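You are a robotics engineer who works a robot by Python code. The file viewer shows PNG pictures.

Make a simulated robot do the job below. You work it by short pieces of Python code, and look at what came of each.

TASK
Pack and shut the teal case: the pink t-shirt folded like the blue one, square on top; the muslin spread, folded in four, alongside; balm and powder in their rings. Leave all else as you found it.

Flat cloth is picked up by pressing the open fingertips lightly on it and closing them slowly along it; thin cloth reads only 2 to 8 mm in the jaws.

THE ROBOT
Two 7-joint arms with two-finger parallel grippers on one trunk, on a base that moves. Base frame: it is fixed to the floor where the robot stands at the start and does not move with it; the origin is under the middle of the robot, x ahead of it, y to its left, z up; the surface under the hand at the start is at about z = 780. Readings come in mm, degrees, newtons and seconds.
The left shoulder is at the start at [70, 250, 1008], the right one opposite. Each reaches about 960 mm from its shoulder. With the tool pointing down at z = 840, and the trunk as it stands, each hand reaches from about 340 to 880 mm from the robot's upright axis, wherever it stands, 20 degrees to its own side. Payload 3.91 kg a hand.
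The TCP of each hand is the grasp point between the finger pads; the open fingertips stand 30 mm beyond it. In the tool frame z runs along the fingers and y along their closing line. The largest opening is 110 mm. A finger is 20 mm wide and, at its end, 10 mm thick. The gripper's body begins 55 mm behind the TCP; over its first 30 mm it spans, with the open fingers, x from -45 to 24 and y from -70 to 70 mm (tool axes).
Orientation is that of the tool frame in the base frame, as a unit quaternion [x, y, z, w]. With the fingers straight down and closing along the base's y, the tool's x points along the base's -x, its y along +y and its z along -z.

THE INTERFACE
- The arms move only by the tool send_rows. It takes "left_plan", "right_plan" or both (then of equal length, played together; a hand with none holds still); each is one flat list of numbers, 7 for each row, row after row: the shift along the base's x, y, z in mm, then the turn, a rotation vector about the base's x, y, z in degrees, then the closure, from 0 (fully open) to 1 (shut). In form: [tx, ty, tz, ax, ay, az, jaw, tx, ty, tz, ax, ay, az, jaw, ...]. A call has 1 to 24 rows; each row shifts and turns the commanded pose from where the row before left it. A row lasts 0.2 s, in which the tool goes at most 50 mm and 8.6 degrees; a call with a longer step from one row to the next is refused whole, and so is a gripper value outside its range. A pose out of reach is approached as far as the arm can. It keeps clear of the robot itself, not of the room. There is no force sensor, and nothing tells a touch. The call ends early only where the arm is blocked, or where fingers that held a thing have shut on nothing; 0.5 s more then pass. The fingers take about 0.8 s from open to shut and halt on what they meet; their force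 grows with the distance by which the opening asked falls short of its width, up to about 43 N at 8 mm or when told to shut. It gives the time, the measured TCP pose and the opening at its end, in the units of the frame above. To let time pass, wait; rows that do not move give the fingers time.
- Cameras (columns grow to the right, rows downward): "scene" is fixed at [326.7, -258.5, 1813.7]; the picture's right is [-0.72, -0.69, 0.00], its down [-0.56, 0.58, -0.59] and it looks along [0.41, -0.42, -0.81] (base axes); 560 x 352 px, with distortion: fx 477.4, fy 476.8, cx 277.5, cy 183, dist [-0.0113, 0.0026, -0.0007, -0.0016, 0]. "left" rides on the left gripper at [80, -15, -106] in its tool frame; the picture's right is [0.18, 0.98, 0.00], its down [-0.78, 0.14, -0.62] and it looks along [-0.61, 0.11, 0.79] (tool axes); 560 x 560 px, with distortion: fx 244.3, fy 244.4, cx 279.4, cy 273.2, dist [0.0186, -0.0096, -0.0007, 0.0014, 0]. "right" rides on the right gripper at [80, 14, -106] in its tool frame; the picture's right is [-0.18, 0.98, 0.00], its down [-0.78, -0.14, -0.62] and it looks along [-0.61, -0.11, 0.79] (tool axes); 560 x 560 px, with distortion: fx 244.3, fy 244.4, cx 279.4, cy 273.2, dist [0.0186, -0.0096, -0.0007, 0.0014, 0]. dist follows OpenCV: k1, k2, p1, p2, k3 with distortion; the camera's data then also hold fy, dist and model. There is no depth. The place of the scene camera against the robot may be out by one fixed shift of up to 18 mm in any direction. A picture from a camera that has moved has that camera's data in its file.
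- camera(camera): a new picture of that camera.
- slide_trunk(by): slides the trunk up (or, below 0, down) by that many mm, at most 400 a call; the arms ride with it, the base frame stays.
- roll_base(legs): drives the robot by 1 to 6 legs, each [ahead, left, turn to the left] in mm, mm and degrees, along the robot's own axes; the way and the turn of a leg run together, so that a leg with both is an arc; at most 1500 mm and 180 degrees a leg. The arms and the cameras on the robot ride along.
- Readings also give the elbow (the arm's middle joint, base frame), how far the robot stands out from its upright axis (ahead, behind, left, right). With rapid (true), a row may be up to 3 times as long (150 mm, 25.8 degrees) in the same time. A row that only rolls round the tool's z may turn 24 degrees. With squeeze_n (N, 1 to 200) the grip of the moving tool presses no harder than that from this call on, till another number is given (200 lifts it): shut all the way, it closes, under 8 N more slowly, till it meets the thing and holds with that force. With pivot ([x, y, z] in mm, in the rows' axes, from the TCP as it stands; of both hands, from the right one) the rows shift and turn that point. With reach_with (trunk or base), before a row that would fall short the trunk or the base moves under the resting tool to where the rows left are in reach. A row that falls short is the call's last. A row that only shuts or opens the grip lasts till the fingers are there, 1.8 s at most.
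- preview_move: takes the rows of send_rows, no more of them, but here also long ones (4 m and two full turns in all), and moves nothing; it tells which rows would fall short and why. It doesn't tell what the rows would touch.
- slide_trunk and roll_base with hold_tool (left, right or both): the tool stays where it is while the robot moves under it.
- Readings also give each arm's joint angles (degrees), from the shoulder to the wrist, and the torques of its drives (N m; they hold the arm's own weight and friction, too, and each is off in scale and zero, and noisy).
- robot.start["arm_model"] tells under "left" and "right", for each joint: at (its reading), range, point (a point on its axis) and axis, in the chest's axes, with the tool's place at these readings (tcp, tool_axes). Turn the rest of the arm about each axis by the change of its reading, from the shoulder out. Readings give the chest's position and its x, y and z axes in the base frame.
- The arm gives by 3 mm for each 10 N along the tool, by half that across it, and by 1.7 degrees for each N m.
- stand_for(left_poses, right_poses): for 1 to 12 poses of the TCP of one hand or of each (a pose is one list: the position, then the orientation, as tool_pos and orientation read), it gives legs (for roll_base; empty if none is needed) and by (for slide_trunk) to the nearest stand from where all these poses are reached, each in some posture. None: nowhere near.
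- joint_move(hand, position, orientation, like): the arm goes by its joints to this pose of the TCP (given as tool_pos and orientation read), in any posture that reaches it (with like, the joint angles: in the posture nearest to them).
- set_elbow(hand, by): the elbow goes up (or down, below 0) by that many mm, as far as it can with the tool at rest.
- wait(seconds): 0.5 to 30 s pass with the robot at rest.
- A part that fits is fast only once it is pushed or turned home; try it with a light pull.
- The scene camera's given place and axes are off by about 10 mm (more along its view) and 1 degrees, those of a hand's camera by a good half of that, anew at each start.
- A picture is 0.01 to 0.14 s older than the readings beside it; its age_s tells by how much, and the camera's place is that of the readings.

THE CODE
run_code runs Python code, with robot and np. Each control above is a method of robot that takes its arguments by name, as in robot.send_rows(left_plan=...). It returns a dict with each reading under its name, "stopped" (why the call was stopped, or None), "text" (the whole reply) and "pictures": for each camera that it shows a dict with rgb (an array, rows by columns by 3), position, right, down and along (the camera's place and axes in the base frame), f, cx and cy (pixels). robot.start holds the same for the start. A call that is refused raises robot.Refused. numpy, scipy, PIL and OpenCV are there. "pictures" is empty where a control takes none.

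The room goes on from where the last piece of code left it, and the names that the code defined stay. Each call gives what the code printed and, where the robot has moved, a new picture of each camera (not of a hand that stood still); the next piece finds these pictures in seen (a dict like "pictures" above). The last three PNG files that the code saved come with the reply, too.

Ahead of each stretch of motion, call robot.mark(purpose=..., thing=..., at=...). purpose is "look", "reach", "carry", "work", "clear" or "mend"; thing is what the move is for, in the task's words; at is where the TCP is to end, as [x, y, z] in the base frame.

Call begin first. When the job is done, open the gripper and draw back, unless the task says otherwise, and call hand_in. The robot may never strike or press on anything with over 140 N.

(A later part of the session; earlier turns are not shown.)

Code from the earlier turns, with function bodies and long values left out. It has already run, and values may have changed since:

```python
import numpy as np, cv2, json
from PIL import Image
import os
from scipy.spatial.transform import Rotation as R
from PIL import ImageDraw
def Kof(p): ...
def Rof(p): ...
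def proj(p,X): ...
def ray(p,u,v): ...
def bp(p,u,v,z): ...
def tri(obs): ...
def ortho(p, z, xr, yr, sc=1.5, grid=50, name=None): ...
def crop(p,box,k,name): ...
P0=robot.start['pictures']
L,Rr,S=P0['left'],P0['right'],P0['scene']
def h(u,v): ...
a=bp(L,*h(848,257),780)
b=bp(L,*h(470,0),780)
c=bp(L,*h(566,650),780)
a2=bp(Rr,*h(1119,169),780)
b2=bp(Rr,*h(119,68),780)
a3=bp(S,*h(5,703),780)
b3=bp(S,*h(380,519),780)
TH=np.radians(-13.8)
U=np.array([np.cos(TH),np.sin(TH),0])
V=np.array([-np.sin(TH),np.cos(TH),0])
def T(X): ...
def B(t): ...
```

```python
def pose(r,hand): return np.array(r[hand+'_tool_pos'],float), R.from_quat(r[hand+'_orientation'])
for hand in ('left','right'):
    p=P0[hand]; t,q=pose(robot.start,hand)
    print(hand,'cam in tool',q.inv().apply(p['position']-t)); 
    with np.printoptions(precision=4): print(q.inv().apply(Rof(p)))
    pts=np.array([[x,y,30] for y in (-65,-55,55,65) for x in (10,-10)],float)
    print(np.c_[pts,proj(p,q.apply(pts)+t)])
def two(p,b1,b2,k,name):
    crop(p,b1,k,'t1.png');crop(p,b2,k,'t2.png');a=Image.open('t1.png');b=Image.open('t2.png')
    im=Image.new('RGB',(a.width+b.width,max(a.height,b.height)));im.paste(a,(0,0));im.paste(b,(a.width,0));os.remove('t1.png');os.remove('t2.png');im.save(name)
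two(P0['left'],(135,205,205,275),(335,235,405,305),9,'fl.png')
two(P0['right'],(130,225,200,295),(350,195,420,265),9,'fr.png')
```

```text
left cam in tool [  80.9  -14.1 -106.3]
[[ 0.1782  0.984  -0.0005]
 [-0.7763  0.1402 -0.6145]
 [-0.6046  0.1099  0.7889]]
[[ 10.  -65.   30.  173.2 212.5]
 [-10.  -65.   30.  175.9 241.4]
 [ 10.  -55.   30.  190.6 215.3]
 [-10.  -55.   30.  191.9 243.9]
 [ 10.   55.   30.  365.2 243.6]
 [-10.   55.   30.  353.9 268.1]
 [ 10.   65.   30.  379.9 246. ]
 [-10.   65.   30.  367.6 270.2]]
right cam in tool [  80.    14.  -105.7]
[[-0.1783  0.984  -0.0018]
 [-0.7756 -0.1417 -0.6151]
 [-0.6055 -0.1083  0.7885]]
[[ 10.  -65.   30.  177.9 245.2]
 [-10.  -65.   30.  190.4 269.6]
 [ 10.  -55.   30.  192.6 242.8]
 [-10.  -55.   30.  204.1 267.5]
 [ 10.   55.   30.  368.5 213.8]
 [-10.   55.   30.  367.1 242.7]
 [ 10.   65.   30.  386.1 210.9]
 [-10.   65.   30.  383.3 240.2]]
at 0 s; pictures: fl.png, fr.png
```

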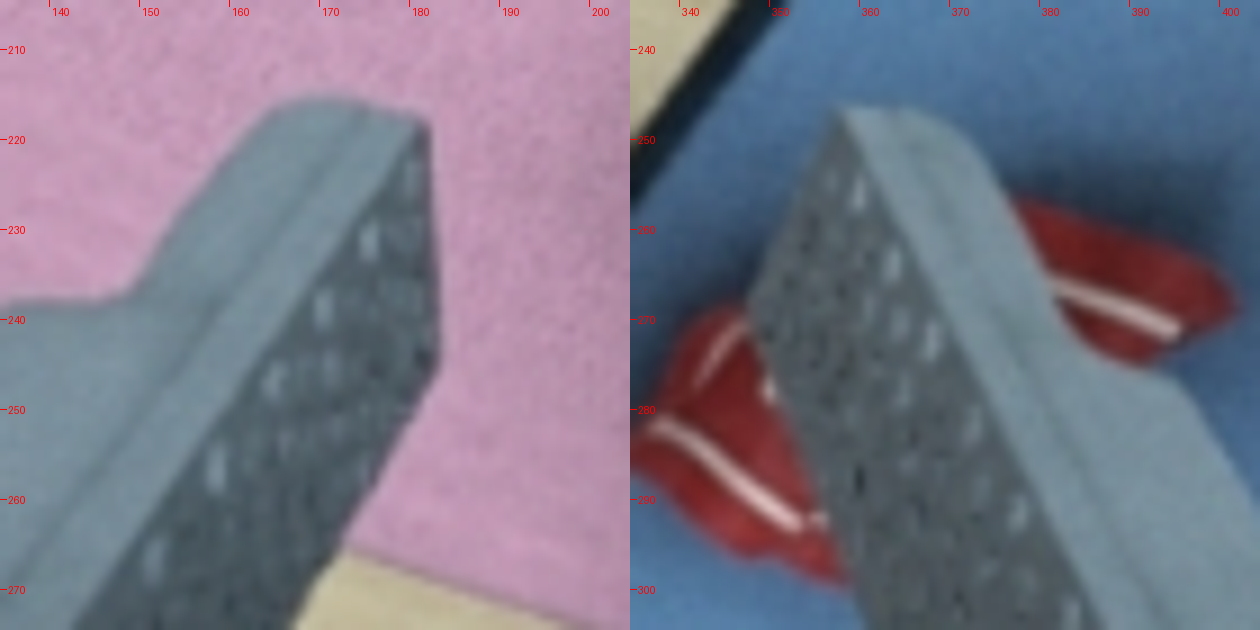

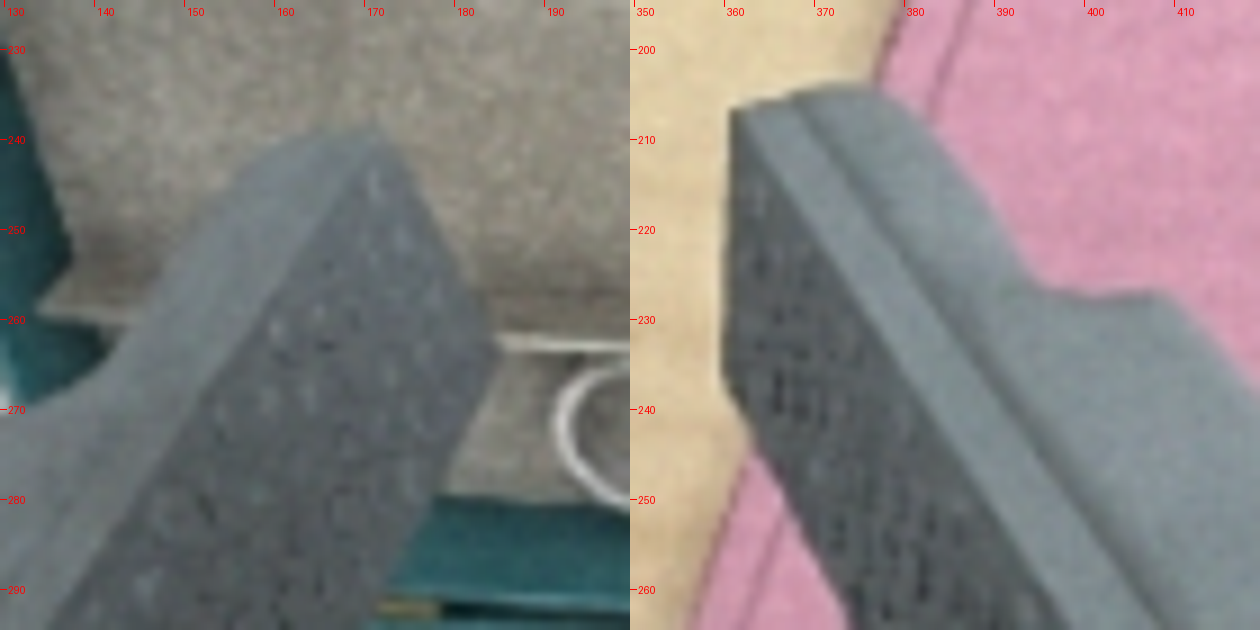

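```python
from scipy.optimize import least_squares
def nomR(sg):
    M=np.array([[0.1783*sg,0.984,0],[-0.776,0.1406*sg,-0.6148],[-0.605,0.1096*sg,0.7887]]);u,_,vt=np.linalg.svd(M);return u@vt
NOM={'left':(np.array([80,-14.5,-106.]),nomR(1)),'right':(np.array([80,14.5,-106.]),nomR(-1))}
CAL={'left':np.zeros(6),'right':np.zeros(6),'scene':np.zeros(6)}
def fix(p,c,cal=None,dt=None):
    cal=CAL[c] if cal is None else cal
    M=Rof(p); q=dict(p); q['position']=np.array(p['position'],float)+M.T@cal[:3]+(0 if dt is None else dt)
    M2=R.from_rotvec(np.radians(cal[3:])).as_matrix()@M
    q['right'],q['down'],q['along']=M2; return q
def toolcam(c,cal=None):
    p=dict(P0[c]); p['position']=NOM[c][0]; p['right'],p['down'],p['along']=NOM[c][1]; return fix(p,c,cal)
PICS={'L0':('left',P0['left']),'R0':('right',P0['right']),'S0':('scene',P0['scene'])}
TIP={'left':[((10,-55,30),(182,217.5)),((-10,-55,30),(183.5,245.5)),((10,55,30),(358,246)),((-10,55,30),(347.5,269.5))],
     'right':[((10,-55,30),(172.5,238.5)),((-10,-55,30),(185,263.5)),((10,55,30),(360.7,206.3)),((-10,55,30),(359.7,236))]}
SCR={'left':[h(223,661),h(382,677),h(723,713),h(849,727)],'right':[h(126,740),h(270,724),h(668,679),h(856,659)]}
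OBS={'hemN':{'L0':h(209,161),'R0':h(782,329)},'hemF':{'L0':h(199,483),'R0':h(708,547),'S0':(171,336)},'armp':{'L0':h(504,306),'R0':h(990,343)},
'slv1':{'L0':h(500,245),'R0':h(993,302)},'slv2':{'L0':h(620,229),'R0':h(1103,254)},'neck':{'L0':h(614,470),'R0':h(1067,433)},
'hingeL':{'S0':(201.5,281.5),'R0':(310,297),'L0':h(38,513)},'div':{'S0':(290,241),'R0':(223.5,287.5)},'ring':{'S0':(316.5,244.5),'R0':(202.5,273)},
'T':{'S0':(307.5,266),'R0':(221,264.5)},'divR':{'S0':(378,227),'R0':(133.5,258.5)},'neckL':{'S0':(240,289),'R0':(286,275)},'neckR':{'S0':(273.5,273),'R0':(252,273)},'blueFR':{'S0':(322.5,328.5),'R0':(241.5,210)}}
ZK={k:2 for k in('hemN','hemF','armp','slv1','slv2','neck')}
ZT=[780,8]
def BA(verbose=True):
    names=list(OBS); pk=[k for k in PICS if PICS[k][0]!='scene']
    X0=[]
    for n in names:
        o=[(fix(PICS[k][1],PICS[k][0]),*uv) for k,uv in OBS[n].items()]
        X0.append(bp(*o[0],ZT[0]+ZK[n]) if n in ZK else tri(o)[0])
    x0=np.r_[CAL['left'],CAL['right'],CAL['scene'],ZT[0],24,-65,30,55,np.zeros(3*len(pk)),np.ravel(X0)]
    def res(x,detail=False):
        cal={'left':x[0:6],'right':x[6:12],'scene':x[12:18]}; zt=x[18]; sx,sz,y1,y2=x[19:23]
        dts=dict(zip(pk,x[23:23+3*len(pk)].reshape(-1,3))); X=x[23+3*len(pk):].reshape(-1,3)
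        r=[cal['left']/[4,4,4,.6,.6,.6],cal['right']/[4,4,4,.6,.6,.6],cal['scene']/[12,12,15,1,1,1],[(zt-ZT[0])/ZT[1],(sx-24)/3],x[23:23+3*len(pk)]/2.0]
        det={}
        for c in('left','right'):
            tc=toolcam(c,cal[c])
            e=proj(tc,[a for a,b in TIP[c]])-[b for a,b in TIP[c]]; r.append(e.ravel()/0.7); det['tip'+c]=e
            e=proj(tc,[[sx,y,sz] for y in(-y2,-y1,y1,y2)])-SCR[c]; r.append(e.ravel()/0.7); det['scr'+c]=e
        for k,(c,p) in PICS.items():
            idx=[i for i,n in enumerate(names) if k in OBS[n]]
            if not idx: continue
            e=proj(fix(p,c,cal[c],dts.get(k)),X[idx])-[OBS[names[i]][k] for i in idx]; r.append(e.ravel()/0.8); det[k]={names[i]:np.round(ee,1).tolist() for i,ee in zip(idx,e)}
        r.append([(X[i,2]-zt-ZK[n])/1.0 for i,n in enumerate(names) if n in ZK])
        if detail: return det,cal,zt,dts,dict(zip(names,X))
        return np.concatenate(r)
    o=least_squares(res,x0,loss='soft_l1',f_scale=2)
    det,cal,zt,dts,PT=res(o.x,True); CAL.update(cal)
    print('cost',o.cost,'zt',zt,'screws',o.x[19:23]); print({k:np.round(v,2).tolist() for k,v in cal.items()}); print({k:np.round(v,1).tolist() for k,v in dts.items()})
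    if verbose:
        for k,v in det.items(): print(k,v if isinstance(v,dict) else np.round(v,1).tolist())
    return PT,dts
PT,DT=BA()
for k,v in PT.items(): print(k,T(v))
```

```text
cost 18.33062566670539 zt 782.9945858474938 screws [ 23.5 -63.1  24.6  44.9]
{'left': [3.16, -1.41, -0.11, -0.18, -0.79, -0.02], 'right': [7.6, 0.4, 11.2, 0.59, -0.15, -0.27], 'scene': [0.42, 1.81, -2.45, 0.46, 0.2, 0.32]}
{'L0': [-0.8, -0.1, -2.7], 'R0': [0.8, 0.0, 2.3]}
tipleft [[0.1, -0.4], [0.3, 0.2], [-0.2, -0.2], [-0.6, 0.7]]
scrleft [[-0.1, -0.2], [0.1, 0.0], [0.2, 0.2], [0.0, -0.0]]
tipright [[-0.6, -0.9], [0.9, 0.8], [-0.1, -1.0], [0.1, 0.9]]
scrright [[0.0, 0.5], [0.2, 0.2], [-0.0, -0.1], [-0.2, -0.5]]
L0 {'hemN': [0.1, -0.0], 'hemF': [0.3, -0.1], 'armp': [0.2, -0.0], 'slv1': [-0.5, 0.1], 'slv2': [-0.4, 0.0], 'neck': [0.3, -0.7], 'hingeL': [0.1, 0.1]}
R0 {'hemN': [-0.1, -0.0], 'hemF': [-0.7, -0.7], 'armp': [-0.3, -0.0], 'slv1': [0.6, 0.0], 'slv2': [0.5, 0.1], 'neck': [-0.1, 0.9], 'hingeL': [-0.2, 0.5], 'div': [-0.0, 0.0], 'ring': [-0.1, 0.0], 'T': [0.3, -0.1], 'divR': [-0.1, -0.0], 'neckL': [-0.4, 0.3], 'neckR': [0.3, -0.1], 'blueFR': [0.1, -0.1]}
S0 {'hemF': [-0.3, -0.3], 'hingeL': [0.2, 0.4], 'div': [-0.0, 0.0], 'ring': [-0.1, 0.1], 'T': [0.2, -0.2], 'divR': [-0.1, 0.0], 'neckL': [-0.2, 0.4], 'neckR': [0.2, -0.2], 'blueFR': [0.1, -0.1]}
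hemN [ 508.7 -145.8  785.1]
hemF [ 775.  -149.   785.4]
armp [508.8  59.6 785.2]
slv1 [473.6  42.1 784.6]
slv2 [429.4 115.2 784.7]
neck [596.6 203.7 785. ]
hingeL [ 832.6 -258.3  826.6]
div [ 819.2 -481.9  819.1]
ring [ 782.1 -532.6  810.4]
T [ 742.8 -480.7  822.6]
divR [ 737.3 -678.8  825.4]
neckL [ 783.1 -325.1  801. ]
neckR [ 774.2 -409.1  809.2]
blueFR [ 610.5 -431.   806.6]
at 0 s; pictures: none, as the robot has not moved
```

```python
def orthoT(p,z,ur,vr,sc=2,name='o.png',grid=50,marks=()):
    H=int((ur[1]-ur[0])*sc);W=int((vr[1]-vr[0])*sc)
    us=ur[1]-(np.arange(H)+.5)/sc; vs=vr[1]-(np.arange(W)+.5)/sc
    X,Y=np.meshgrid(us,vs,indexing='ij')
    uv=proj(p,B(np.stack([X,Y,np.full_like(X,z)],-1))).astype(np.float32)
    img=cv2.remap(p['rgb'],uv[...,0],uv[...,1],cv2.INTER_CUBIC)
    if name is None: return img
    im=Image.fromarray(img).convert('RGBA'); ov=Image.new('RGBA',im.size,(0,0,0,0)); d=ImageDraw.Draw(ov)
    for x in range(int(np.ceil(ur[0]/grid))*grid,int(ur[1])+1,grid):
        r=(ur[1]-x)*sc; d.line([(0,r),(W,r)],fill=(0,0,0,45)); d.text((2,r-11),str(x),fill=(255,0,0,255))
    for y in range(int(np.ceil(vr[0]/grid))*grid,int(vr[1])+1,grid):
        c=(vr[1]-y)*sc; d.line([(c,0),(c,H)],fill=(0,0,0,45)); d.text((c+2,2),str(y),fill=(255,0,0,255))
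    for m in marks:
        r=(ur[1]-m[0])*sc;c=(vr[1]-m[1])*sc; d.ellipse([c-4,r-4,c+4,r+4],outline=(0,0,255,255),width=2)
    Image.alpha_composite(im,ov).convert('RGB').save(name); return img
Lc=fix(L,'left',dt=DT['L0']); Rc=fix(Rr,'right',dt=DT['R0']); Sc=fix(S,'scene')
orthoT(Lc,785,(340,960),(-300,300),1.8,'o_l.png')
orthoT(Rc,805,(340,900),(-760,-120),1.9,'o_r.png')
orthoT(Sc,805,(540,900),(-760,-200),2,'o_s.png')
AM=robot.start['arm_model']
def fk(hand,q,full=False):
    m=AM[hand]; Rm=np.eye(3); t=np.zeros(3); pts=[]
    for i in range(7):
        a=np.array(m['axis'][i],float);a/=np.linalg.norm(a);p=np.array(m['point'][i],float)
        pts.append(Rm@p+t)
        Ri=R.from_rotvec(a*np.radians(q[i]-m['at'][i])).as_matrix()
        t=Rm@(p-Ri@p)+t; Rm=Rm@Ri
    tcp=Rm@np.array(m['tcp'])+t; ax=Rm@np.array(m['tool_axes']).T
    return (tcp,ax,pts) if full else (tcp,ax)
for hd in AM:
    pts=np.array(AM[hd]['point']); print(hd,np.linalg.norm(pts[3]-pts[1]),np.linalg.norm(pts[5]-pts[3]),np.linalg.norm(pts[5]-AM[hd]['tcp']))
import inspect
print([m for m in dir(robot) if not m.startswith('_')])
```

```text
left 400.5374139827639 370.47437158324465 190.0156835632259
right 400.51518073601153 370.5834588861192 190.0110786243792
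['Refused', 'start']
at 0 s; pictures: o_l.png, o_r.png, o_s.png
```

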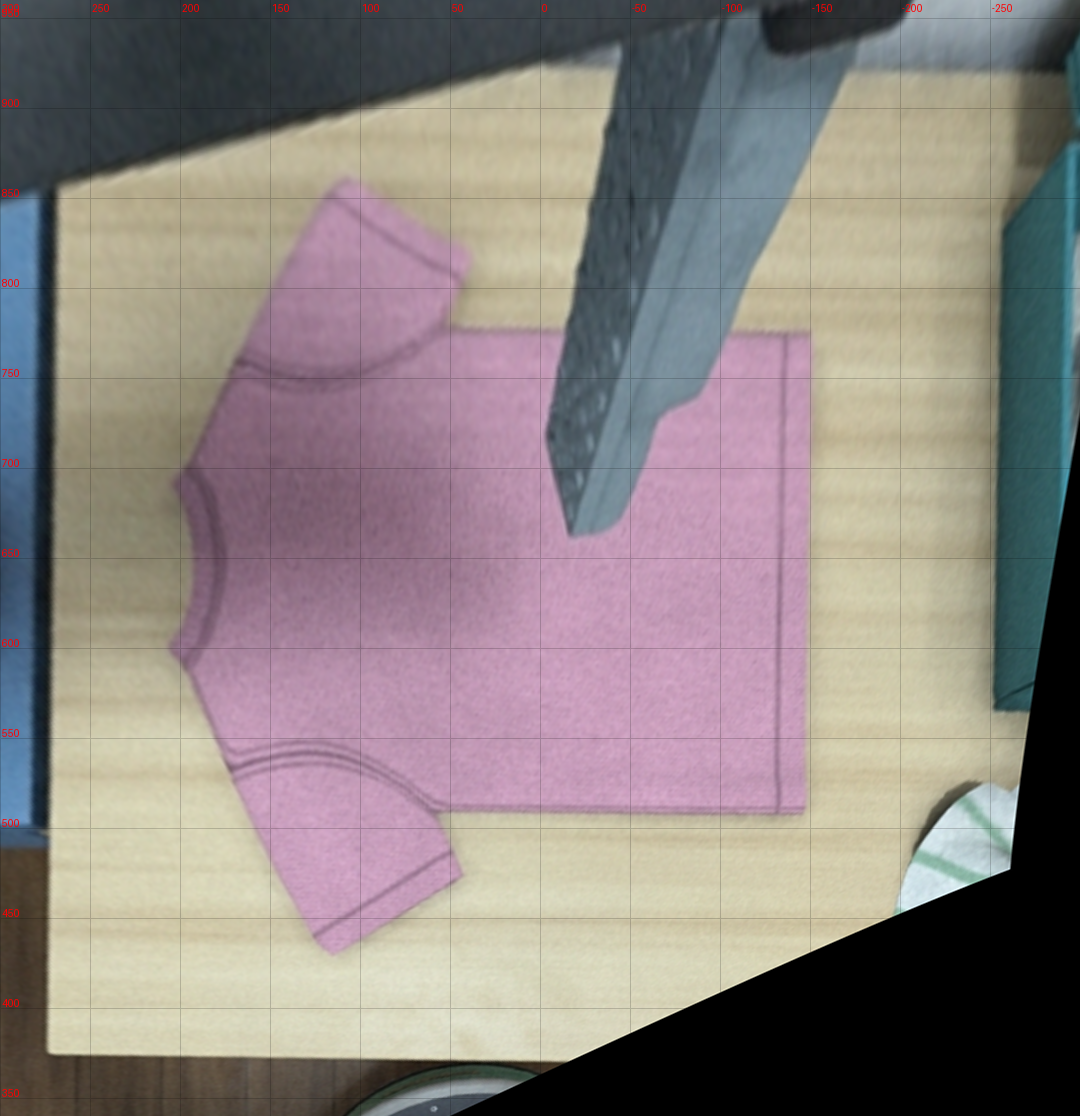

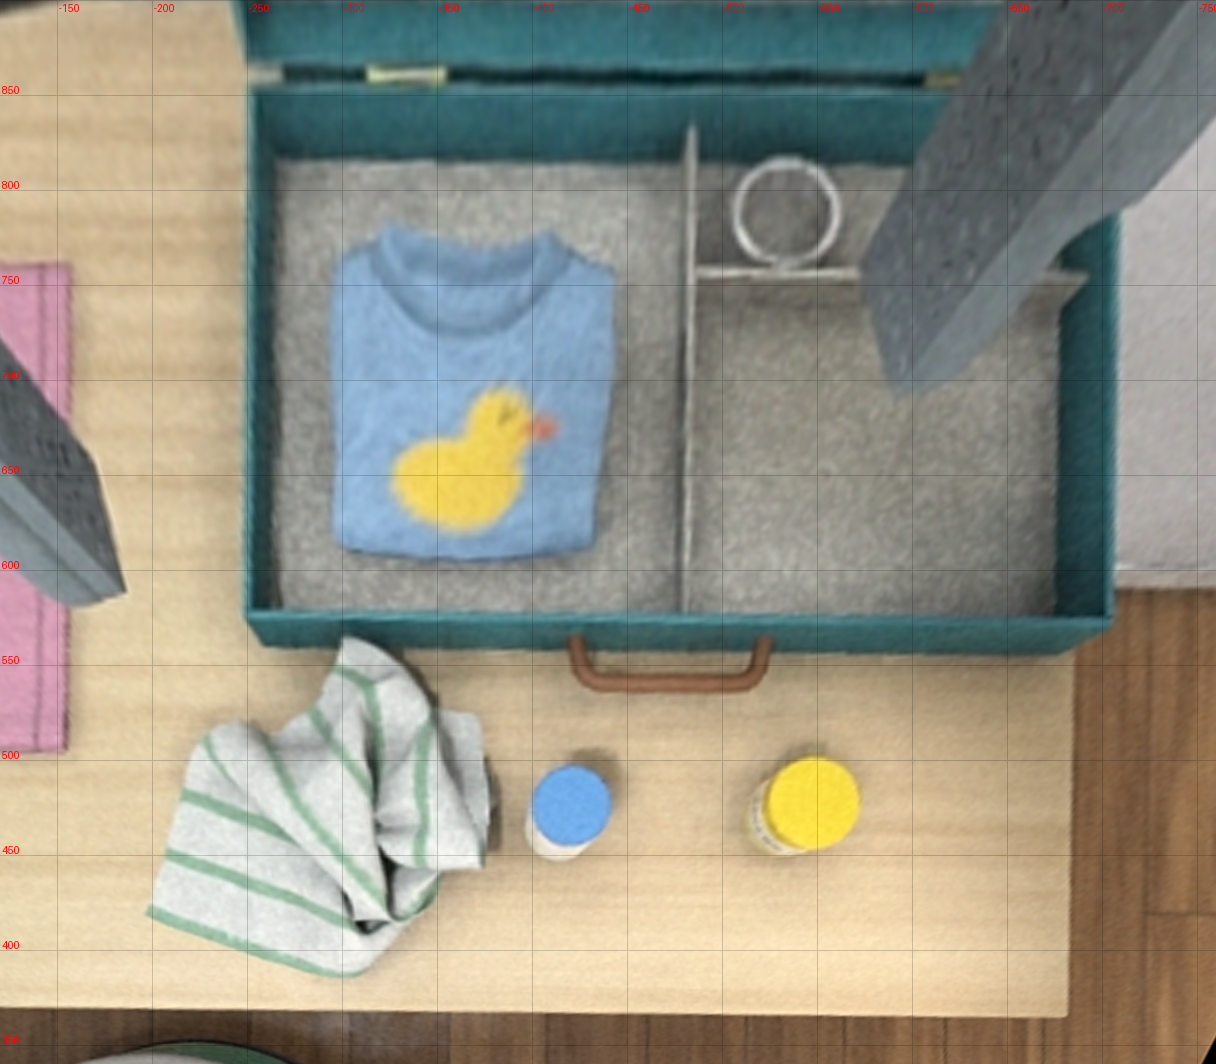

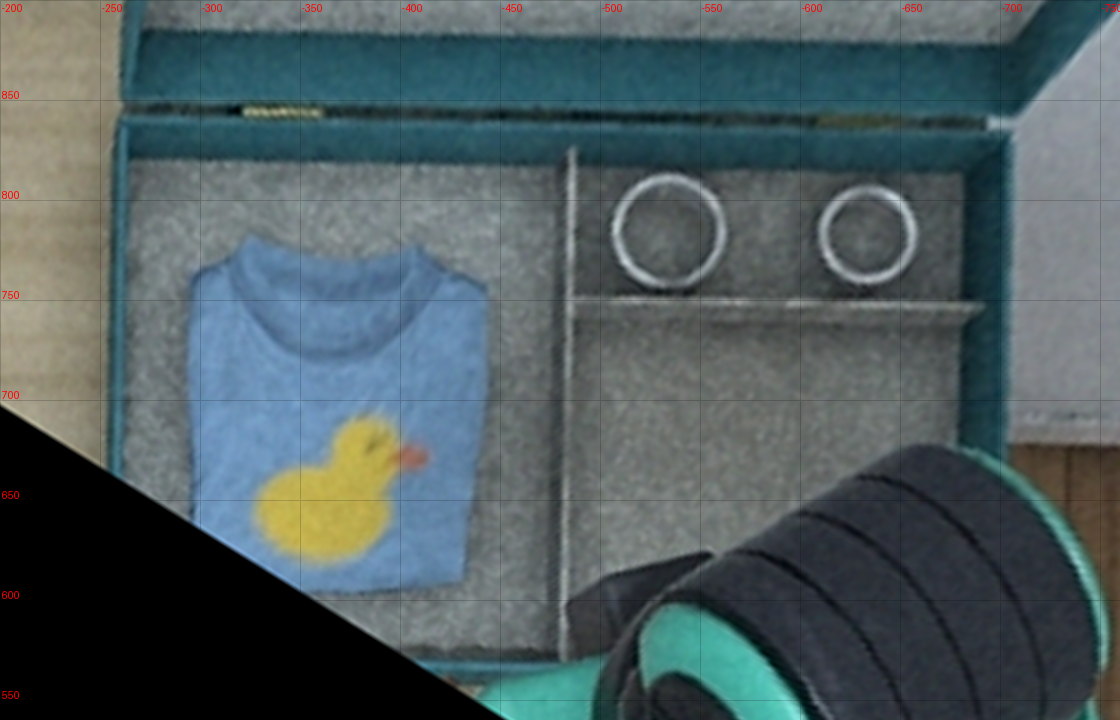

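```python
from scipy.spatial.transform import Slerp
R0=R.from_matrix(np.array([-U,V,[0,0,-1.]]).T)
RT=R.from_rotvec([0,0,TH])
def ori(yaw=0,tilt=0,side=0,tiltw=0):
    # yaw CCW; tilt>0: body leans to the camera side; tiltw>0: body leans to -u (world); side>0: body leans to +v (world)
    r=R.from_rotvec(np.radians(yaw)*np.array([0,0,1.]))*R.from_rotvec(-np.radians(tilt)*V)*R0
    return R.from_rotvec(-np.radians(side)*U)*R.from_rotvec(-np.radians(tiltw)*V)*r
CMD={}; JAW={'left':0.,'right':0.}; LAST={'r':robot.start}
def sync(r=None,hands=('left','right')):
    r=r or LAST['r']
    for hd in hands: CMD[hd]=pose(r,hd)
def tipT(hd,r=None):
    t,q=pose(r or LAST['r'],hd); return T(t+q.apply([0,0,30]))
def ctip(hd): t,q=CMD[hd]; return T(t+q.apply([0,0,30]))
def tcp_of(tip,q): return B(tip)-q.apply([0,0,30])
def rep(r,hands=('left','right')):
    LAST['r']=r
    if r.get('stopped'): print('STOPPED',r['stopped'])
    for hd in hands:
        t,q=pose(r,hd); e=(q*CMD[hd][1].inv()).as_rotvec() if hd in CMD else 0
        print(hd,'tip',tipT(hd,r),'err',tipT(hd,r)-ctip(hd),'rot',np.degrees(e),'open',r[hd+'_opening'],'q',r[hd+'_joint angles'],'tq',r[hd+'_joint torques'])
def rows_from(hd,seq):
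    t,q=CMD[hd]; out=[]
    for tip,q2,op in seq:
        t2=tcp_of(np.asarray(tip,float),q2)
        out+=list(t2-t)+list(np.degrees((q2*q.inv()).as_rotvec()))+[float(np.clip(1-op/110,0,1))]
        t,q=t2,q2
    return [float(x) for x in out],(t,q)
def send(left=None,right=None,show=True,**kw):
    seqs={k:v for k,v in(('left',left),('right',right)) if v is not None}; n=len(next(iter(seqs.values())))
    assert all(len(v)==n for v in seqs.values())
    nch=int(np.ceil(n/24)); sz=int(np.ceil(n/nch))
    for i in range(0,n,sz):
        args={};new={}
        for hd,sq in seqs.items(): args[hd+'_plan'],new[hd]=rows_from(hd,sq[i:i+sz])
        r=robot.send_rows(**args,**kw); CMD.update(new); LAST['r']=r
        for hd in seqs: JAW[hd]=args[hd+'_plan'][-1]
        if r.get('stopped'): print(r['text'][:900]); break
    if show: rep(r,tuple(seqs))
    return r
def prev(left=None,right=None):
    args={}
    for hd,sq in(('left',left),('right',right)):
        if sq is not None:
            if len(sq)>24: sq=[sq[int(round(i))] for i in np.linspace(0,len(sq)-1,24)]
            args[hd+'_plan']=rows_from(hd,sq)[0]
    r=robot.preview_move(**args); print(r['text'][:1500]); return r
def cur(hd): return (ctip(hd),CMD[hd][1],110*(1-JAW[hd]))
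from scipy.interpolate import PchipInterpolator
def path(wps,n,ts=None,ease=True):
    # smooth path through waypoints (tip,rot,opening); n rows
    P=np.array([w[0] for w in wps],float)
    if ts is None:
        d=[max(np.linalg.norm(P[i+1]-P[i]),np.degrees((wps[i+1][1]*wps[i][1].inv()).magnitude())*5,1e-3) for i in range(len(wps)-1)]
        ts=np.r_[0,np.cumsum(d)]
    ts=np.asarray(ts,float)/ts[-1]
    s=np.arange(1,n+1)/n
    if ease: s=0.5*s+0.5*(3*s*s-2*s**3)
    s=np.clip(s,0,1)
    f=PchipInterpolator(ts,P); sl=Slerp(ts,R.concatenate([w[1] for w in wps])); o=np.interp(s,ts,[w[2] for w in wps])
    return [(f(x),sl(x),oo) for x,oo in zip(s,o)]
def chk(hd,seq):
    a=np.array(rows_from(hd,seq)[0]).reshape(-1,7); return round(np.linalg.norm(a[:,:3],axis=1).max(),1),round(np.linalg.norm(a[:,3:6],axis=1).max(),1)
def mark(purpose,thing,tip): robot.mark(purpose=purpose,thing=thing,at=[float(round(x,1)) for x in B(np.asarray(tip,float))+[0,0,30]])
def snap(c,key=None):
    p=robot.camera(camera=c)['pictures'][c]
    if key: PICS[key]=(c,p)
    return fix(p,c)
mark('reach','pink t-shirt',(457,93,783))
r=robot.roll_base(legs=[[44,-1,-14.2]]); print(r['text']); sync(r); rep(r)
```

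```text
time: 1.4
left_tool_pos: [519.9, -158.5, 1091.8]
left_orientation: [0.123, 0.992, -0.002, 0.002]
left_opening: 110.0
left_joint angles: [122.8, 13.8, -89.8, 89.1, -58.4, 97.7, -102.2]
left_joint torques: [21.25, 0.99, 9.76, -2.71, -0.25, -0.08, 0.03]
left_elbow: [512.0, 209.9, 1221.1]
right_tool_pos: [278.2, -551.5, 1185.3]
right_orientation: [0.121, 0.993, -0.003, 0.0]
right_opening: 110.0
right_joint angles: [15.4, 127.8, 13.1, 102.0, -46.0, 107.3, -162.2]
right_joint torques: [4.71, 14.2, 6.65, -5.71, -0.14, -0.08, 0.06]
right_elbow: [-74.0, -557.8, 1253.1]
trunk travel left (down, up): [-443.0, 497.0]
robot x, y, heading: [46.3, -7.7, -14.2]
stands out: [550.0, 290.0, 390.0, 650.0]
chest position: [45.5, -8.6, 1007.7]
chest axes: [[0.9689, -0.2473, -0.0025], [0.2473, 0.9689, 0.0011], [0.0022, -0.0017, 1.0]]
left tip [ 542.8  -30.  1061.8] err [0. 0. 0.] rot [0. 0. 0.] open 110.0 q [122.8, 13.8, -89.8, 89.1, -58.4, 97.7, -102.2] tq [21.25, 0.99, 9.76, -2.71, -0.25, -0.08, 0.03]
right tip [ 401.7 -469.4 1155.3] err [0. 0. 0.] rot [0. 0. 0.] open 110.0 q [15.4, 127.8, 13.1, 102.0, -46.0, 107.3, -162.2] tq [4.71, 14.2, 6.65, -5.71, -0.14, -0.08, 0.06]
at 1 s; pictures: scene, right, left
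```

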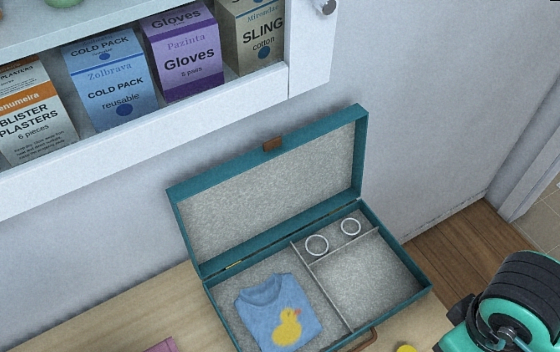

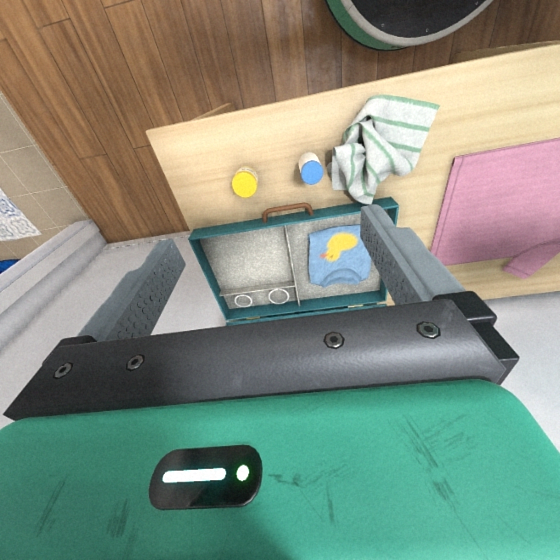

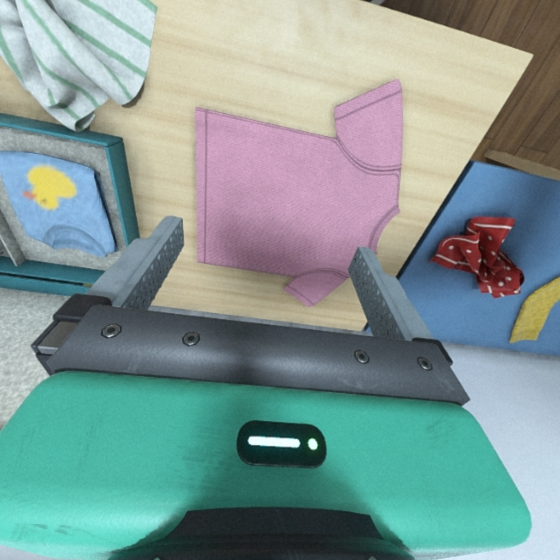

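```python
PICS['L1']=('left',seen['left']);PICS['R1']=('right',seen['right']);PICS['S1']=('scene',seen['scene'])
crop(seen['right'],(320,0,560,120),5,'c1.png')
crop(seen['right'],(130,80,450,330),4,'c2.png')
crop(seen['left'],(0,0,420,330),3,'c3.png')
```

```text
at 1 s; pictures: c1.png, c2.png, c3.png
```

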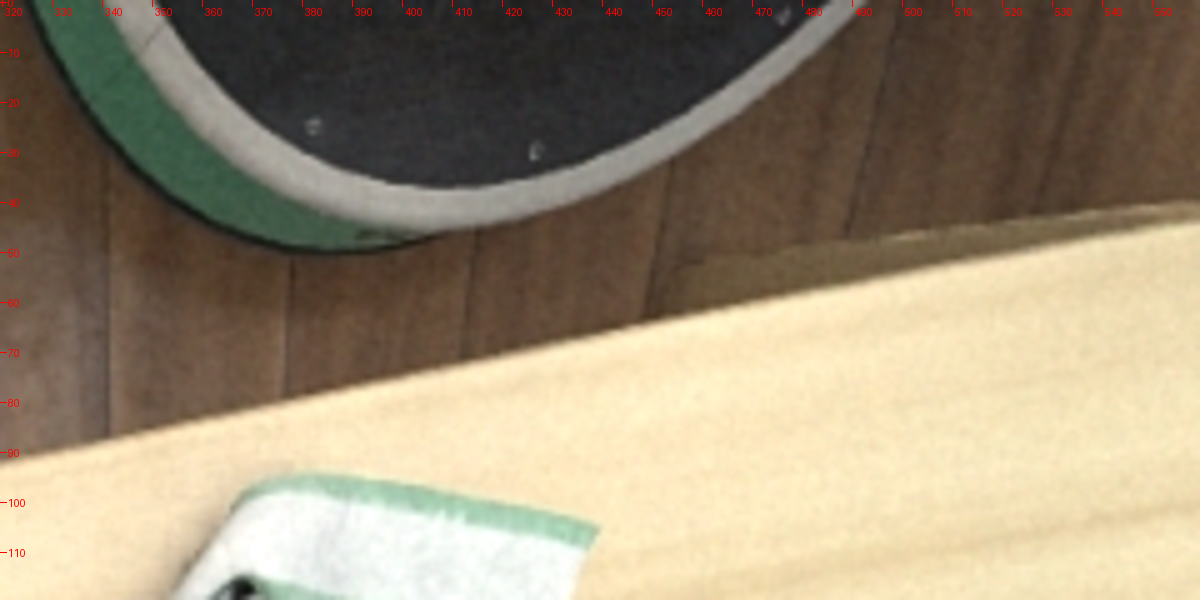

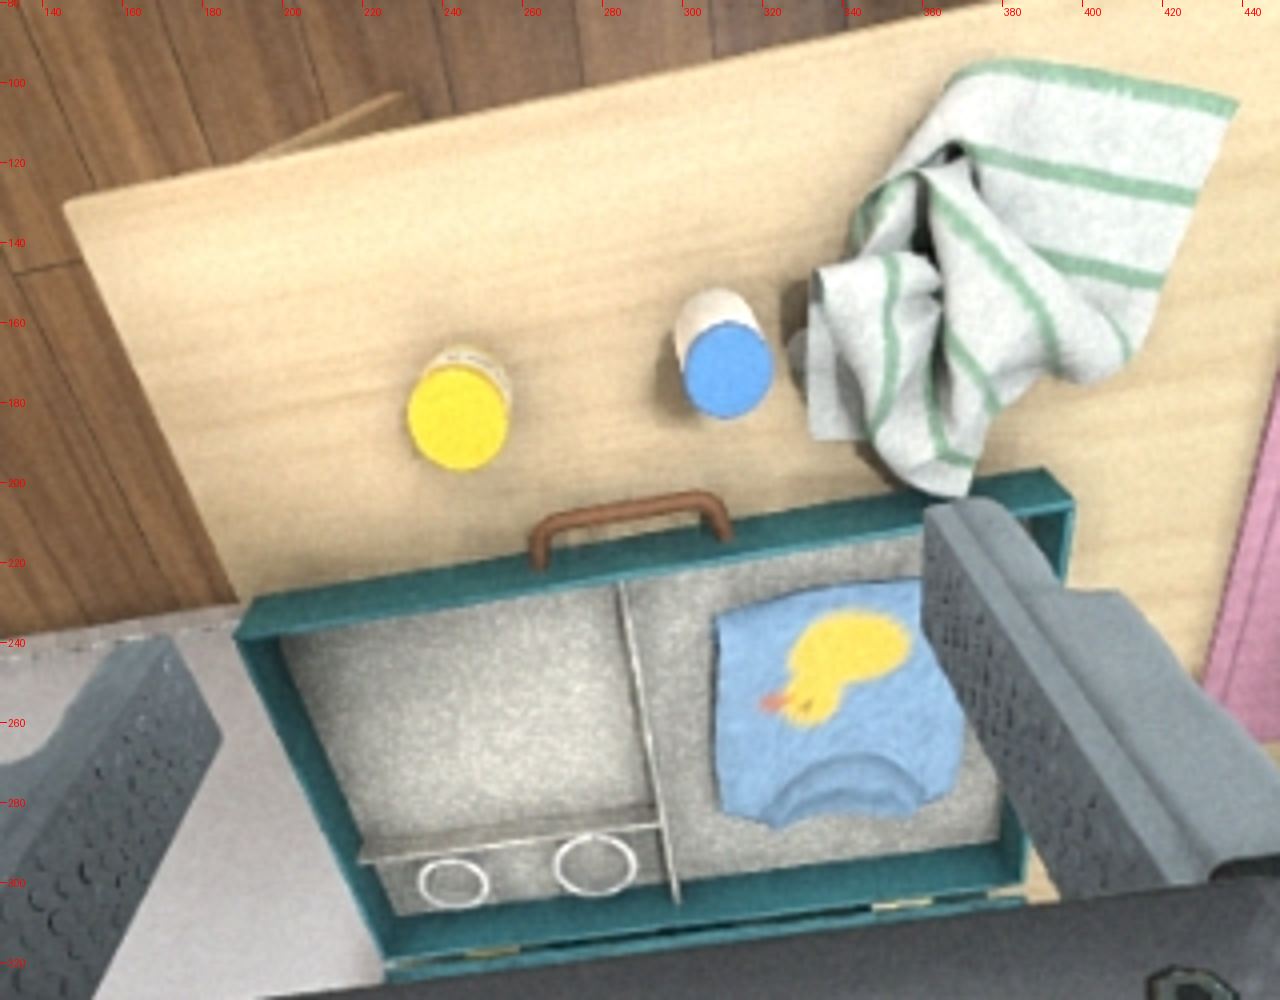

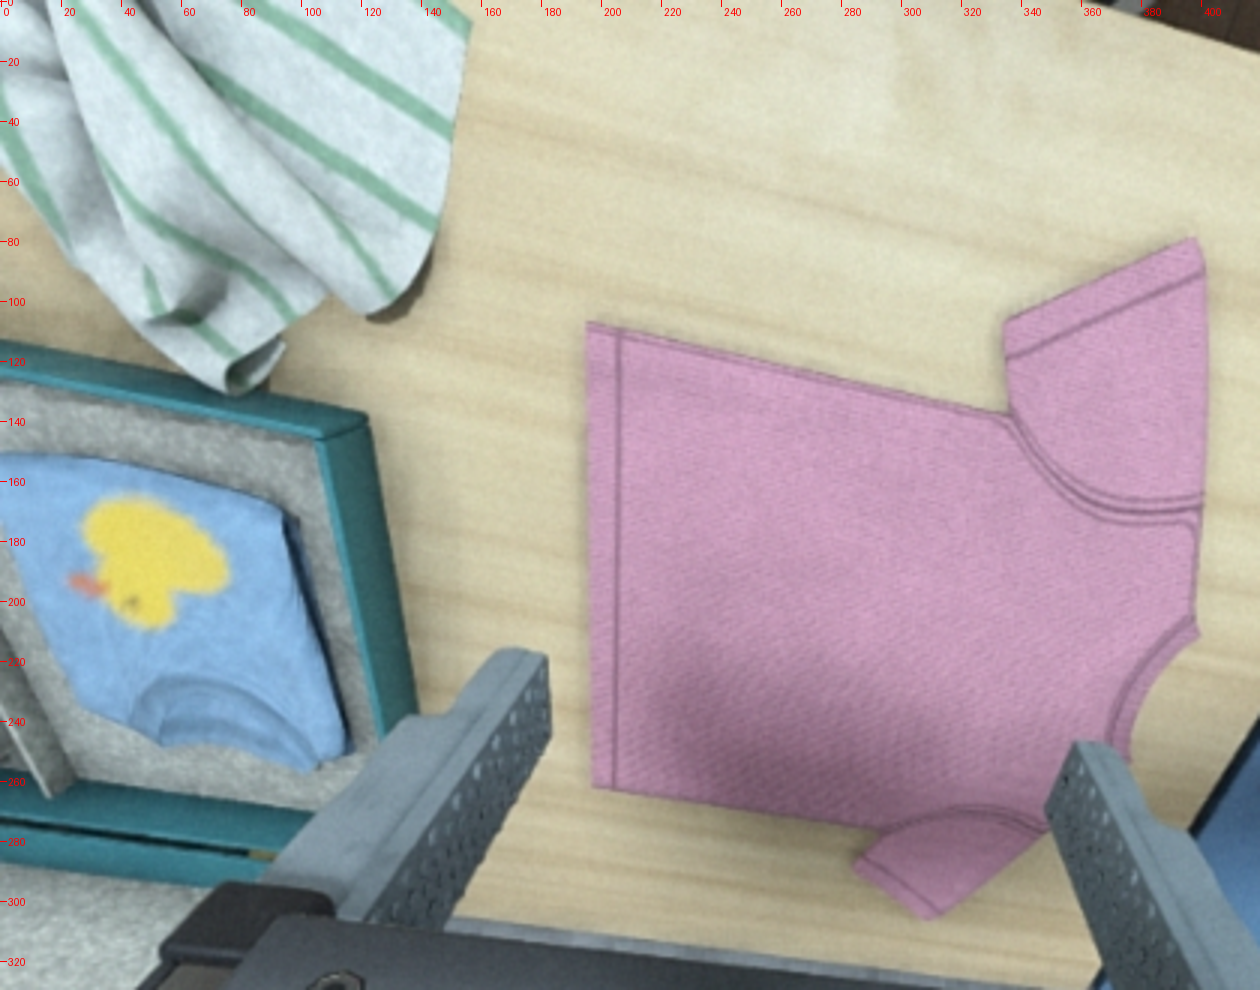

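```python
def add(key,d):
    for n,uv in d.items(): OBS.setdefault(n,{})[key]=uv
add('L1',dict(hemN=(195.2,106.5),hemF=(197.2,261.8),armp=(336.2,137.2),slv1=(333.5,106.8),slv2=(398.2,78.5),neck=(399.5,211.5),div=(16.2,265.2),neckL=(103.8,256.5),neckR=(53.5,248.5),cFL=(105.5,146.2),mA=(156.8,6.8),fs1=(283.8,288.2),fs2=(309.5,306.5)))
add('L0',dict(fs1=h(389,574),fs2=h(442,619)))
add('R1',dict(hingeL=(385.8,300),div=(299,305.5),ring=(278.3,295.8),ring2=(242.8,300.3),T=(295,285.8),divR=(219.5,295),neckL=(358.3,283.3),neckR=(323.3,286.5),blueFR=(308.3,233.8),cFL=(398,205.3),cFR=(188.3,238.5),cBR=(225.3,319.5),yel=(244,183.5),blu=(311.3,172),mA=(439.5,105),tFR=(145.5,130.3)))
add('R0',dict(cFL=(332.1,198.5),cFR=(97.9,181.5),yel=(170.5,130.7),blu=(245.5,135.7),mA=(383.9,105.9),tFR=h(119,68)))
add('S0',dict(ring2=(350.2,225.9),cBR=(361.3,198.6)))
ZK.update(fs1=2,fs2=2,tFR=0)
PT,DT=BA()
for k,v in PT.items(): print(k,T(v))
crop(seen['scene'],(330,250,470,352),7,'c1.png')
```

```text
cost 29.510706639139883 zt 783.2266287775185 screws [ 23.8 -63.1  24.6  44.8]
{'left': [3.27, -1.76, -0.15, -0.05, -0.75, -0.02], 'right': [7.54, 0.1, 11.14, 0.71, -0.16, -0.32], 'scene': [-1.98, 3.85, -2.57, 0.27, 0.19, 0.61]}
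{'L0': [-1.2, -0.5, -2.3], 'R0': [0.1, -0.5, 2.2], 'L1': [-0.4, 1.0, -1.3], 'R1': [1.6, -0.1, 1.1]}
tipleft [[0.1, -0.4], [0.3, 0.2], [-0.2, -0.2], [-0.6, 0.6]]
scrleft [[-0.1, -0.1], [0.0, 0.1], [0.2, 0.1], [0.0, -0.0]]
tipright [[-0.6, -0.8], [1.0, 0.8], [-0.1, -1.1], [0.1, 0.8]]
scrright [[0.0, 0.6], [0.2, 0.3], [-0.0, -0.2], [-0.2, -0.6]]
L0 {'hemN': [0.1, -0.3], 'hemF': [0.5, -0.1], 'armp': [-0.1, -0.3], 'slv1': [-0.4, 0.2], 'slv2': [-0.3, 0.1], 'neck': [0.5, 0.1], 'hingeL': [0.2, 0.1], 'fs1': [-0.0, -0.3], 'fs2': [-0.5, -0.2]}
R0 {'hemN': [-0.1, -0.2], 'hemF': [-0.7, -0.7], 'armp': [-0.5, -0.2], 'slv1': [0.6, 0.0], 'slv2': [0.6, 0.0], 'neck': [-0.1, 1.5], 'hingeL': [0.2, 0.6], 'div': [0.1, -0.1], 'ring': [0.0, 0.0], 'T': [0.2, -0.1], 'divR': [0.2, 0.1], 'neckL': [0.2, 0.3], 'neckR': [0.1, -0.6], 'blueFR': [-0.2, -0.0], 'cFL': [-0.5, 1.1], 'mA': [-0.2, -0.2], 'cFR': [0.2, -0.3], 'yel': [0.1, -0.2], 'blu': [-0.1, 0.1], 'tFR': [-0.3, -0.2]}
S0 {'hemF': [-0.1, -0.4], 'hingeL': [0.6, 0.7], 'div': [-0.1, -0.1], 'ring': [-0.0, 0.1], 'T': [0.3, -0.4], 'divR': [0.2, -0.0], 'neckL': [-0.7, 0.9], 'neckR': [-0.1, -0.5], 'blueFR': [-0.1, -0.0], 'ring2': [-0.0, 0.0], 'cBR': [0.0, -0.0]}
L1 {'hemN': [0.1, 0.5], 'hemF': [0.2, 0.0], 'armp': [0.6, 0.3], 'slv1': [-0.1, -0.1], 'slv2': [-0.3, -0.1], 'neck': [-0.3, -1.2], 'div': [-0.1, 0.2], 'neckL': [-0.3, 0.2], 'neckR': [-0.1, -0.2], 'cFL': [0.4, -1.2], 'mA': [-0.2, 0.4], 'fs1': [0.1, 0.3], 'fs2': [0.5, 0.2]}
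R1 {'hingeL': [-0.4, 0.4], 'div': [-0.1, -0.3], 'ring': [-0.1, 0.1], 'T': [0.3, -0.2], 'divR': [-0.1, 0.0], 'neckL': [-1.2, -0.0], 'neckR': [0.2, 0.3], 'blueFR': [0.1, -0.1], 'cFL': [0.3, 0.5], 'mA': [0.3, -0.5], 'ring2': [-0.1, 0.0], 'cFR': [-0.1, 0.3], 'cBR': [0.0, -0.0], 'yel': [-0.1, 0.2], 'blu': [0.1, -0.1], 'tFR': [0.5, 0.2]}
hemN [ 508.6 -146.2  785.3]
hemF [ 775.4 -149.6  785.8]
armp [509.   58.6 785.4]
slv1 [474.   41.8 784.9]
slv2 [429.8 115.2 784.9]
neck [598.6 204.7 785.3]
hingeL [ 831.8 -258.   828.4]
div [ 824.9 -483.7  812.9]
ring [ 787.  -534.8  804.7]
T [ 747.6 -483.   816.8]
divR [ 743.4 -684.2  817.5]
neckL [ 784.7 -323.8  799.6]
neckR [ 780.9 -411.   799.7]
blueFR [ 614.2 -433.2  799.3]
cFL [ 568.9 -255.   826.6]
mA [ 419.5 -189.1  781.1]
fs1 [816.3  39.3 785.2]
fs2 [862.5 112.  785.1]
ring2 [ 786.7 -634.5  803.8]
cFR [ 563.6 -690.   826.3]
cBR [ 824.  -692.1  831.9]
yel [ 472.2 -540.4  825.5]
blu [ 467.9 -416.7  845.1]
tFR [ 363.5 -694.9  783.1]
at 1 s; pictures: c1.png
```

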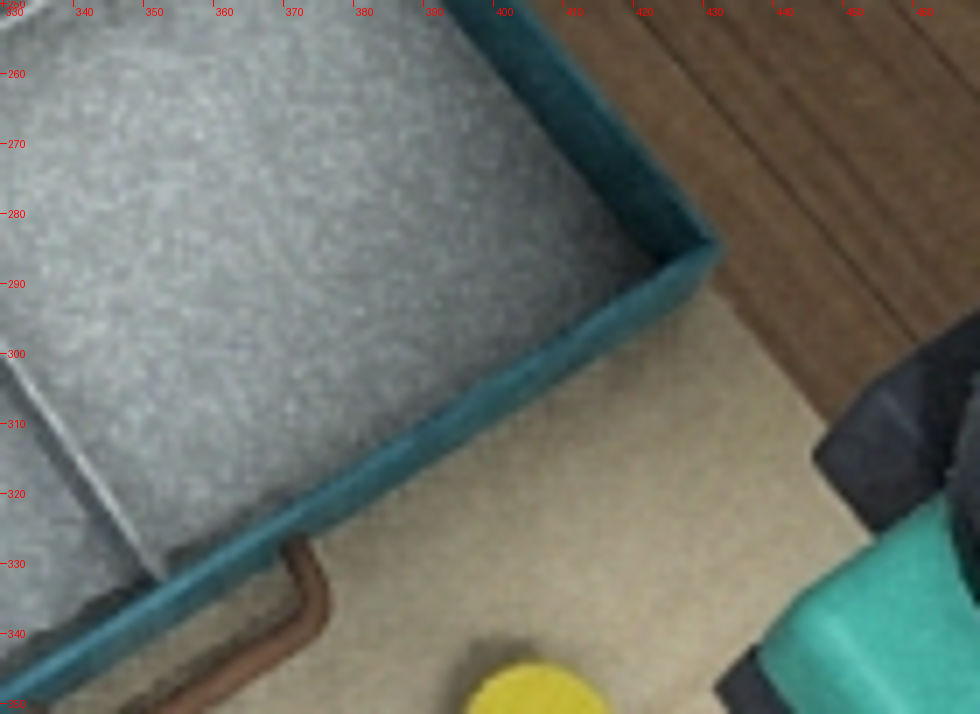

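```python
ZTAB=783.
gL=np.array([459,94,ZTAB]); gR=np.array([522,-116,ZTAB]); qL=ori(31,15); qR=ori(0,15)
up=np.array([0,0,1.])
sL=path([cur('left'),(gL+[5,-12,120],qL,45),(gL+35*up,qL,36)],16)
sR=path([cur('right'),(gR+[-15,-55,130],qR,45),(gR+35*up,qR,36)],16)
print(chk('left',sL),chk('right',sR))
r=prev(sL,sR); print({k:v for k,v in r.items() if k not in('text','pictures')})
sL2=sL[1::2]+path([sL[-1],(gL,qL,36),((573,94,880),ori(0,-8),0),((685,94,795),ori(-31,-32),0)],16)
sR2=sR[1::2]+path([sR[-1],(gR,qR,36),((573,-116,830),ori(0,-8),0),((622,-116,795),ori(0,-32),0)],16)
r=prev(sL2,sR2)
```

```text
(np.float64(22.9), np.float64(3.8)) (np.float64(39.3), np.float64(1.5))
every row is in reach
{'stopped': None, 'every row is in reach': ''}
right hand would fall short: row 15, 16, 17, 18, 19, 20, 21, 22, 23, 24 (row 15: joint 1, 2 at its end (1 is at the shoulder); short by 8.0 mm and 2.0 degrees; another posture of the arm reaches the last pose; with reach_with the robot looks for a place from which the rows are in reach)
at 1 s; pictures: scene
```

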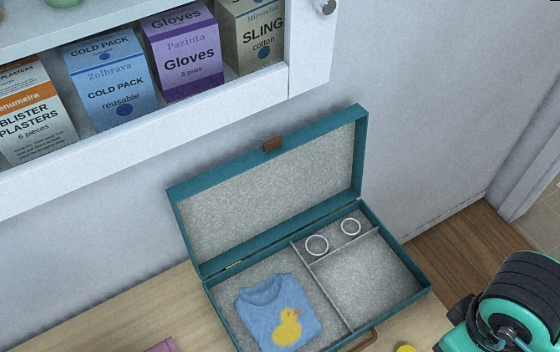

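```python
def chest(r=None):
    r=r or LAST['r']; A=np.array(r['chest axes'],float).T; u,_,vt=np.linalg.svd(A); return np.array(r['chest position'],float),u@vt
def ik(hd,tip,q,q0,ch=None,wq=0.02,elb=None):
    c,A=ch or chest(); t=A.T@(tcp_of(np.asarray(tip,float),q)-c); Rt=A.T@q.as_matrix(); rg=np.array(AM[hd]['range'])
    def f(x):
        p,ax,pts=fk(hd,x,True); r=[p-t,200*R.from_matrix(ax@Rt.T).as_rotvec(),wq*(x-q0)]
        if elb is not None: r.append([0.2*((A@pts[3]+c)[2]-elb)])
        return np.concatenate(r)
    o=least_squares(f,np.clip(q0,rg[:,0]+2,rg[:,1]-2),bounds=(rg[:,0]+1,rg[:,1]-1))
    p,ax,pts=fk(hd,o.x,True); return o.x,round(float(np.linalg.norm(o.fun[:6])),1),T(A@pts[3]+c)
for hd in AM:
    p,ax=fk(hd,LAST['r'][hd+'_joint angles']); c,A=chest(); print(A@p+c,LAST['r'][hd+'_tool_pos'])
for elb in (900,1000,1100,1200):
    print('elbow',elb)
    for nm,tip,q in [('grasp',gR,qR),('end',(622,-116,795),ori(0,-32)),('far',(762,-116,783),ori(0,0)),('farend',(660,-116,795),ori(0,38))]:
        print(' R',nm,*ik('right',tip,q,np.array([90,45,60,90,-60,90,-120.]),elb=elb))
    for nm,tip,q in [('grasp',gL,qL),('end',(685,94,795),ori(-31,-32)),('far',(833,92,783),ori(-31,0)),('farend',(600,94,795),ori(31,38))]:
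        print(' L',nm,*ik('left',tip,q,np.array([90,45,-60,90,-60,90,-120.]),elb=elb))
```

```text
[ 517.2 -156.  1093.6] [519.9, -158.5, 1091.8]
[ 275.3 -548.7 1187.3] [278.2, -551.5, 1185.3]
elbow 900
 R grasp [  69.8   36.4  -70.3  127.5 -114.1  104.1  -97.4] 0.0 [ 424.2 -471.7  899.8]
 R end [  80.5   22.7  -78.1   74.2  -74.3  114.  -123.3] 3.8 [ 482.1 -386.1  950. ]
 R far [  72.3   15.4  -56.9   67.2 -117.9  107.6 -138.2] 0.0 [ 485.3 -339.9  899.9]
 R farend [  70.2   35.7  -73.4  117.3 -139.2   91.5 -106.7] 0.0 [ 427.5 -467.   899.8]
 L grasp [  73.    28.   -76.   132.2 -109.4  114.   -51. ] 0.6 [465.4 420.7 906.7]
 L end [  90.8    9.   -96.7   55.6  -76.4  114.  -162.4] 7.4 [ 514.3  293.  1010.9]
 L far [  82.     9.5  -71.1   48.4 -109.1   95.7 -171. ] 16.7 [510.9 297.1 958.9]
 L farend [  78.1   24.3  -84.1  117.5 -133.5  114.   -65.7] 3.6 [482.4 396.3 933.1]
elbow 1000
 R grasp [  88.5   38.9  -90.6  127.5 -106.8   89.   -91.7] 0.0 [ 432.7 -485.2  999.7]
 R end [  88.8   22.8  -92.1   73.4  -65.1  107.4 -126.6] 0.0 [ 486.3 -386.8  999.6]
 R far [  88.6   20.3  -88.3   67.2  -91.7   90.6 -133.7] 0.0 [ 492.1 -369.9  999.6]
 R farend [  88.8   37.2  -95.   117.3 -131.4   80.1  -95.2] 0.0 [ 439.8 -475.4  999.7]
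 L grasp [  88.8   29.4  -91.2  132.1 -102.8   99.8  -46.6] 0.0 [ 475.5  429.3 1000. ]
 L end [  92.3    8.  -100.1   54.2  -73.6  114.  -163.5] 1.4 [ 514.7  285.8 1020.8]
 L far [  89.5   10.   -89.8   47.   -91.9   88.3 -171. ] 13.3 [ 513.6  299.6 1004.4]
 L farend [  89.1   23.8  -95.4  117.3 -125.1  106.8  -58.3] 0.0 [ 491.   393.3 1000. ]
elbow 1100
 R grasp [ 107.    36.1 -110.8  127.5 -100.8   73.4  -87.8] 0.0 [ 430.7 -470.  1099.6]
 R end [ 105.2   18.3 -120.9   73.5  -44.8   93.2 -136.6] 0.0 [ 484.7 -358.9 1099.4]
 R far [ 105.    16.5 -119.3   67.2  -66.2   73.7 -137. ] 0.0 [ 488.2 -346.4 1099.3]
 R farend [ 106.8   33.1 -116.   117.4 -125.7   67.2  -84.6] 0.0 [ 442.2 -452.7 1099.6]
 L grasp [ 105.5   27.  -107.3  132.1  -97.    84.1  -43.9] 0.0 [ 470.5  415.  1099.9]
 L end [ 104.7    2.1 -129.5   53.9  -48.2  101.6 -171. ] 0.3 [ 506.2  249.3 1097.1]
 L far [  97.7    9.  -110.3   48.2  -73.5   79.4 -171. ] 15.8 [ 511.5  294.  1054.2]
 L farend [ 105.    20.2 -112.1  117.3 -114.9   92.6  -50. ] 0.0 [ 487.5  370.6 1099.9]
elbow 1200
 R grasp [ 123.9   27.7 -129.5  127.5  -94.7   55.8  -85.2] 0.0 [ 416.4 -421.5 1199.5]
 R end [ 117.     7.6 -146.    73.8  -22.9   83.5 -150.5] 1.2 [ 472.9 -291.3 1174.2]
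 R far [ 116.6    6.2 -146.    67.6  -38.4   60.4 -147.6] 1.2 [ 475.1 -282.  1171.8]
 R farend [ 122.8   22.7 -135.9  117.4 -121.8   51.5  -72.4] 0.0 [ 432.2 -390.7 1199.4]
 L grasp [ 121.8   20.  -122.8  132.1  -91.1   66.4  -42.6] 0.0 [ 446.9  371.6 1199.8]
 L end [ 108.2    0.9 -135.8   56.8  -42.6   97.2 -171. ] 8.3 [ 500.3  242.  1119.4]
 L far [ 103.3    7.3 -123.9   50.8  -61.6   72.7 -171. ] 21.5 [ 506.7  284.4 1089.3]
 L farend [ 120.8   11.2 -128.7  117.3 -105.5   74.8  -43.4] 0.0 [ 462.3  312.8 1199.8]
at 1 s; pictures: none, as the robot has not moved
```

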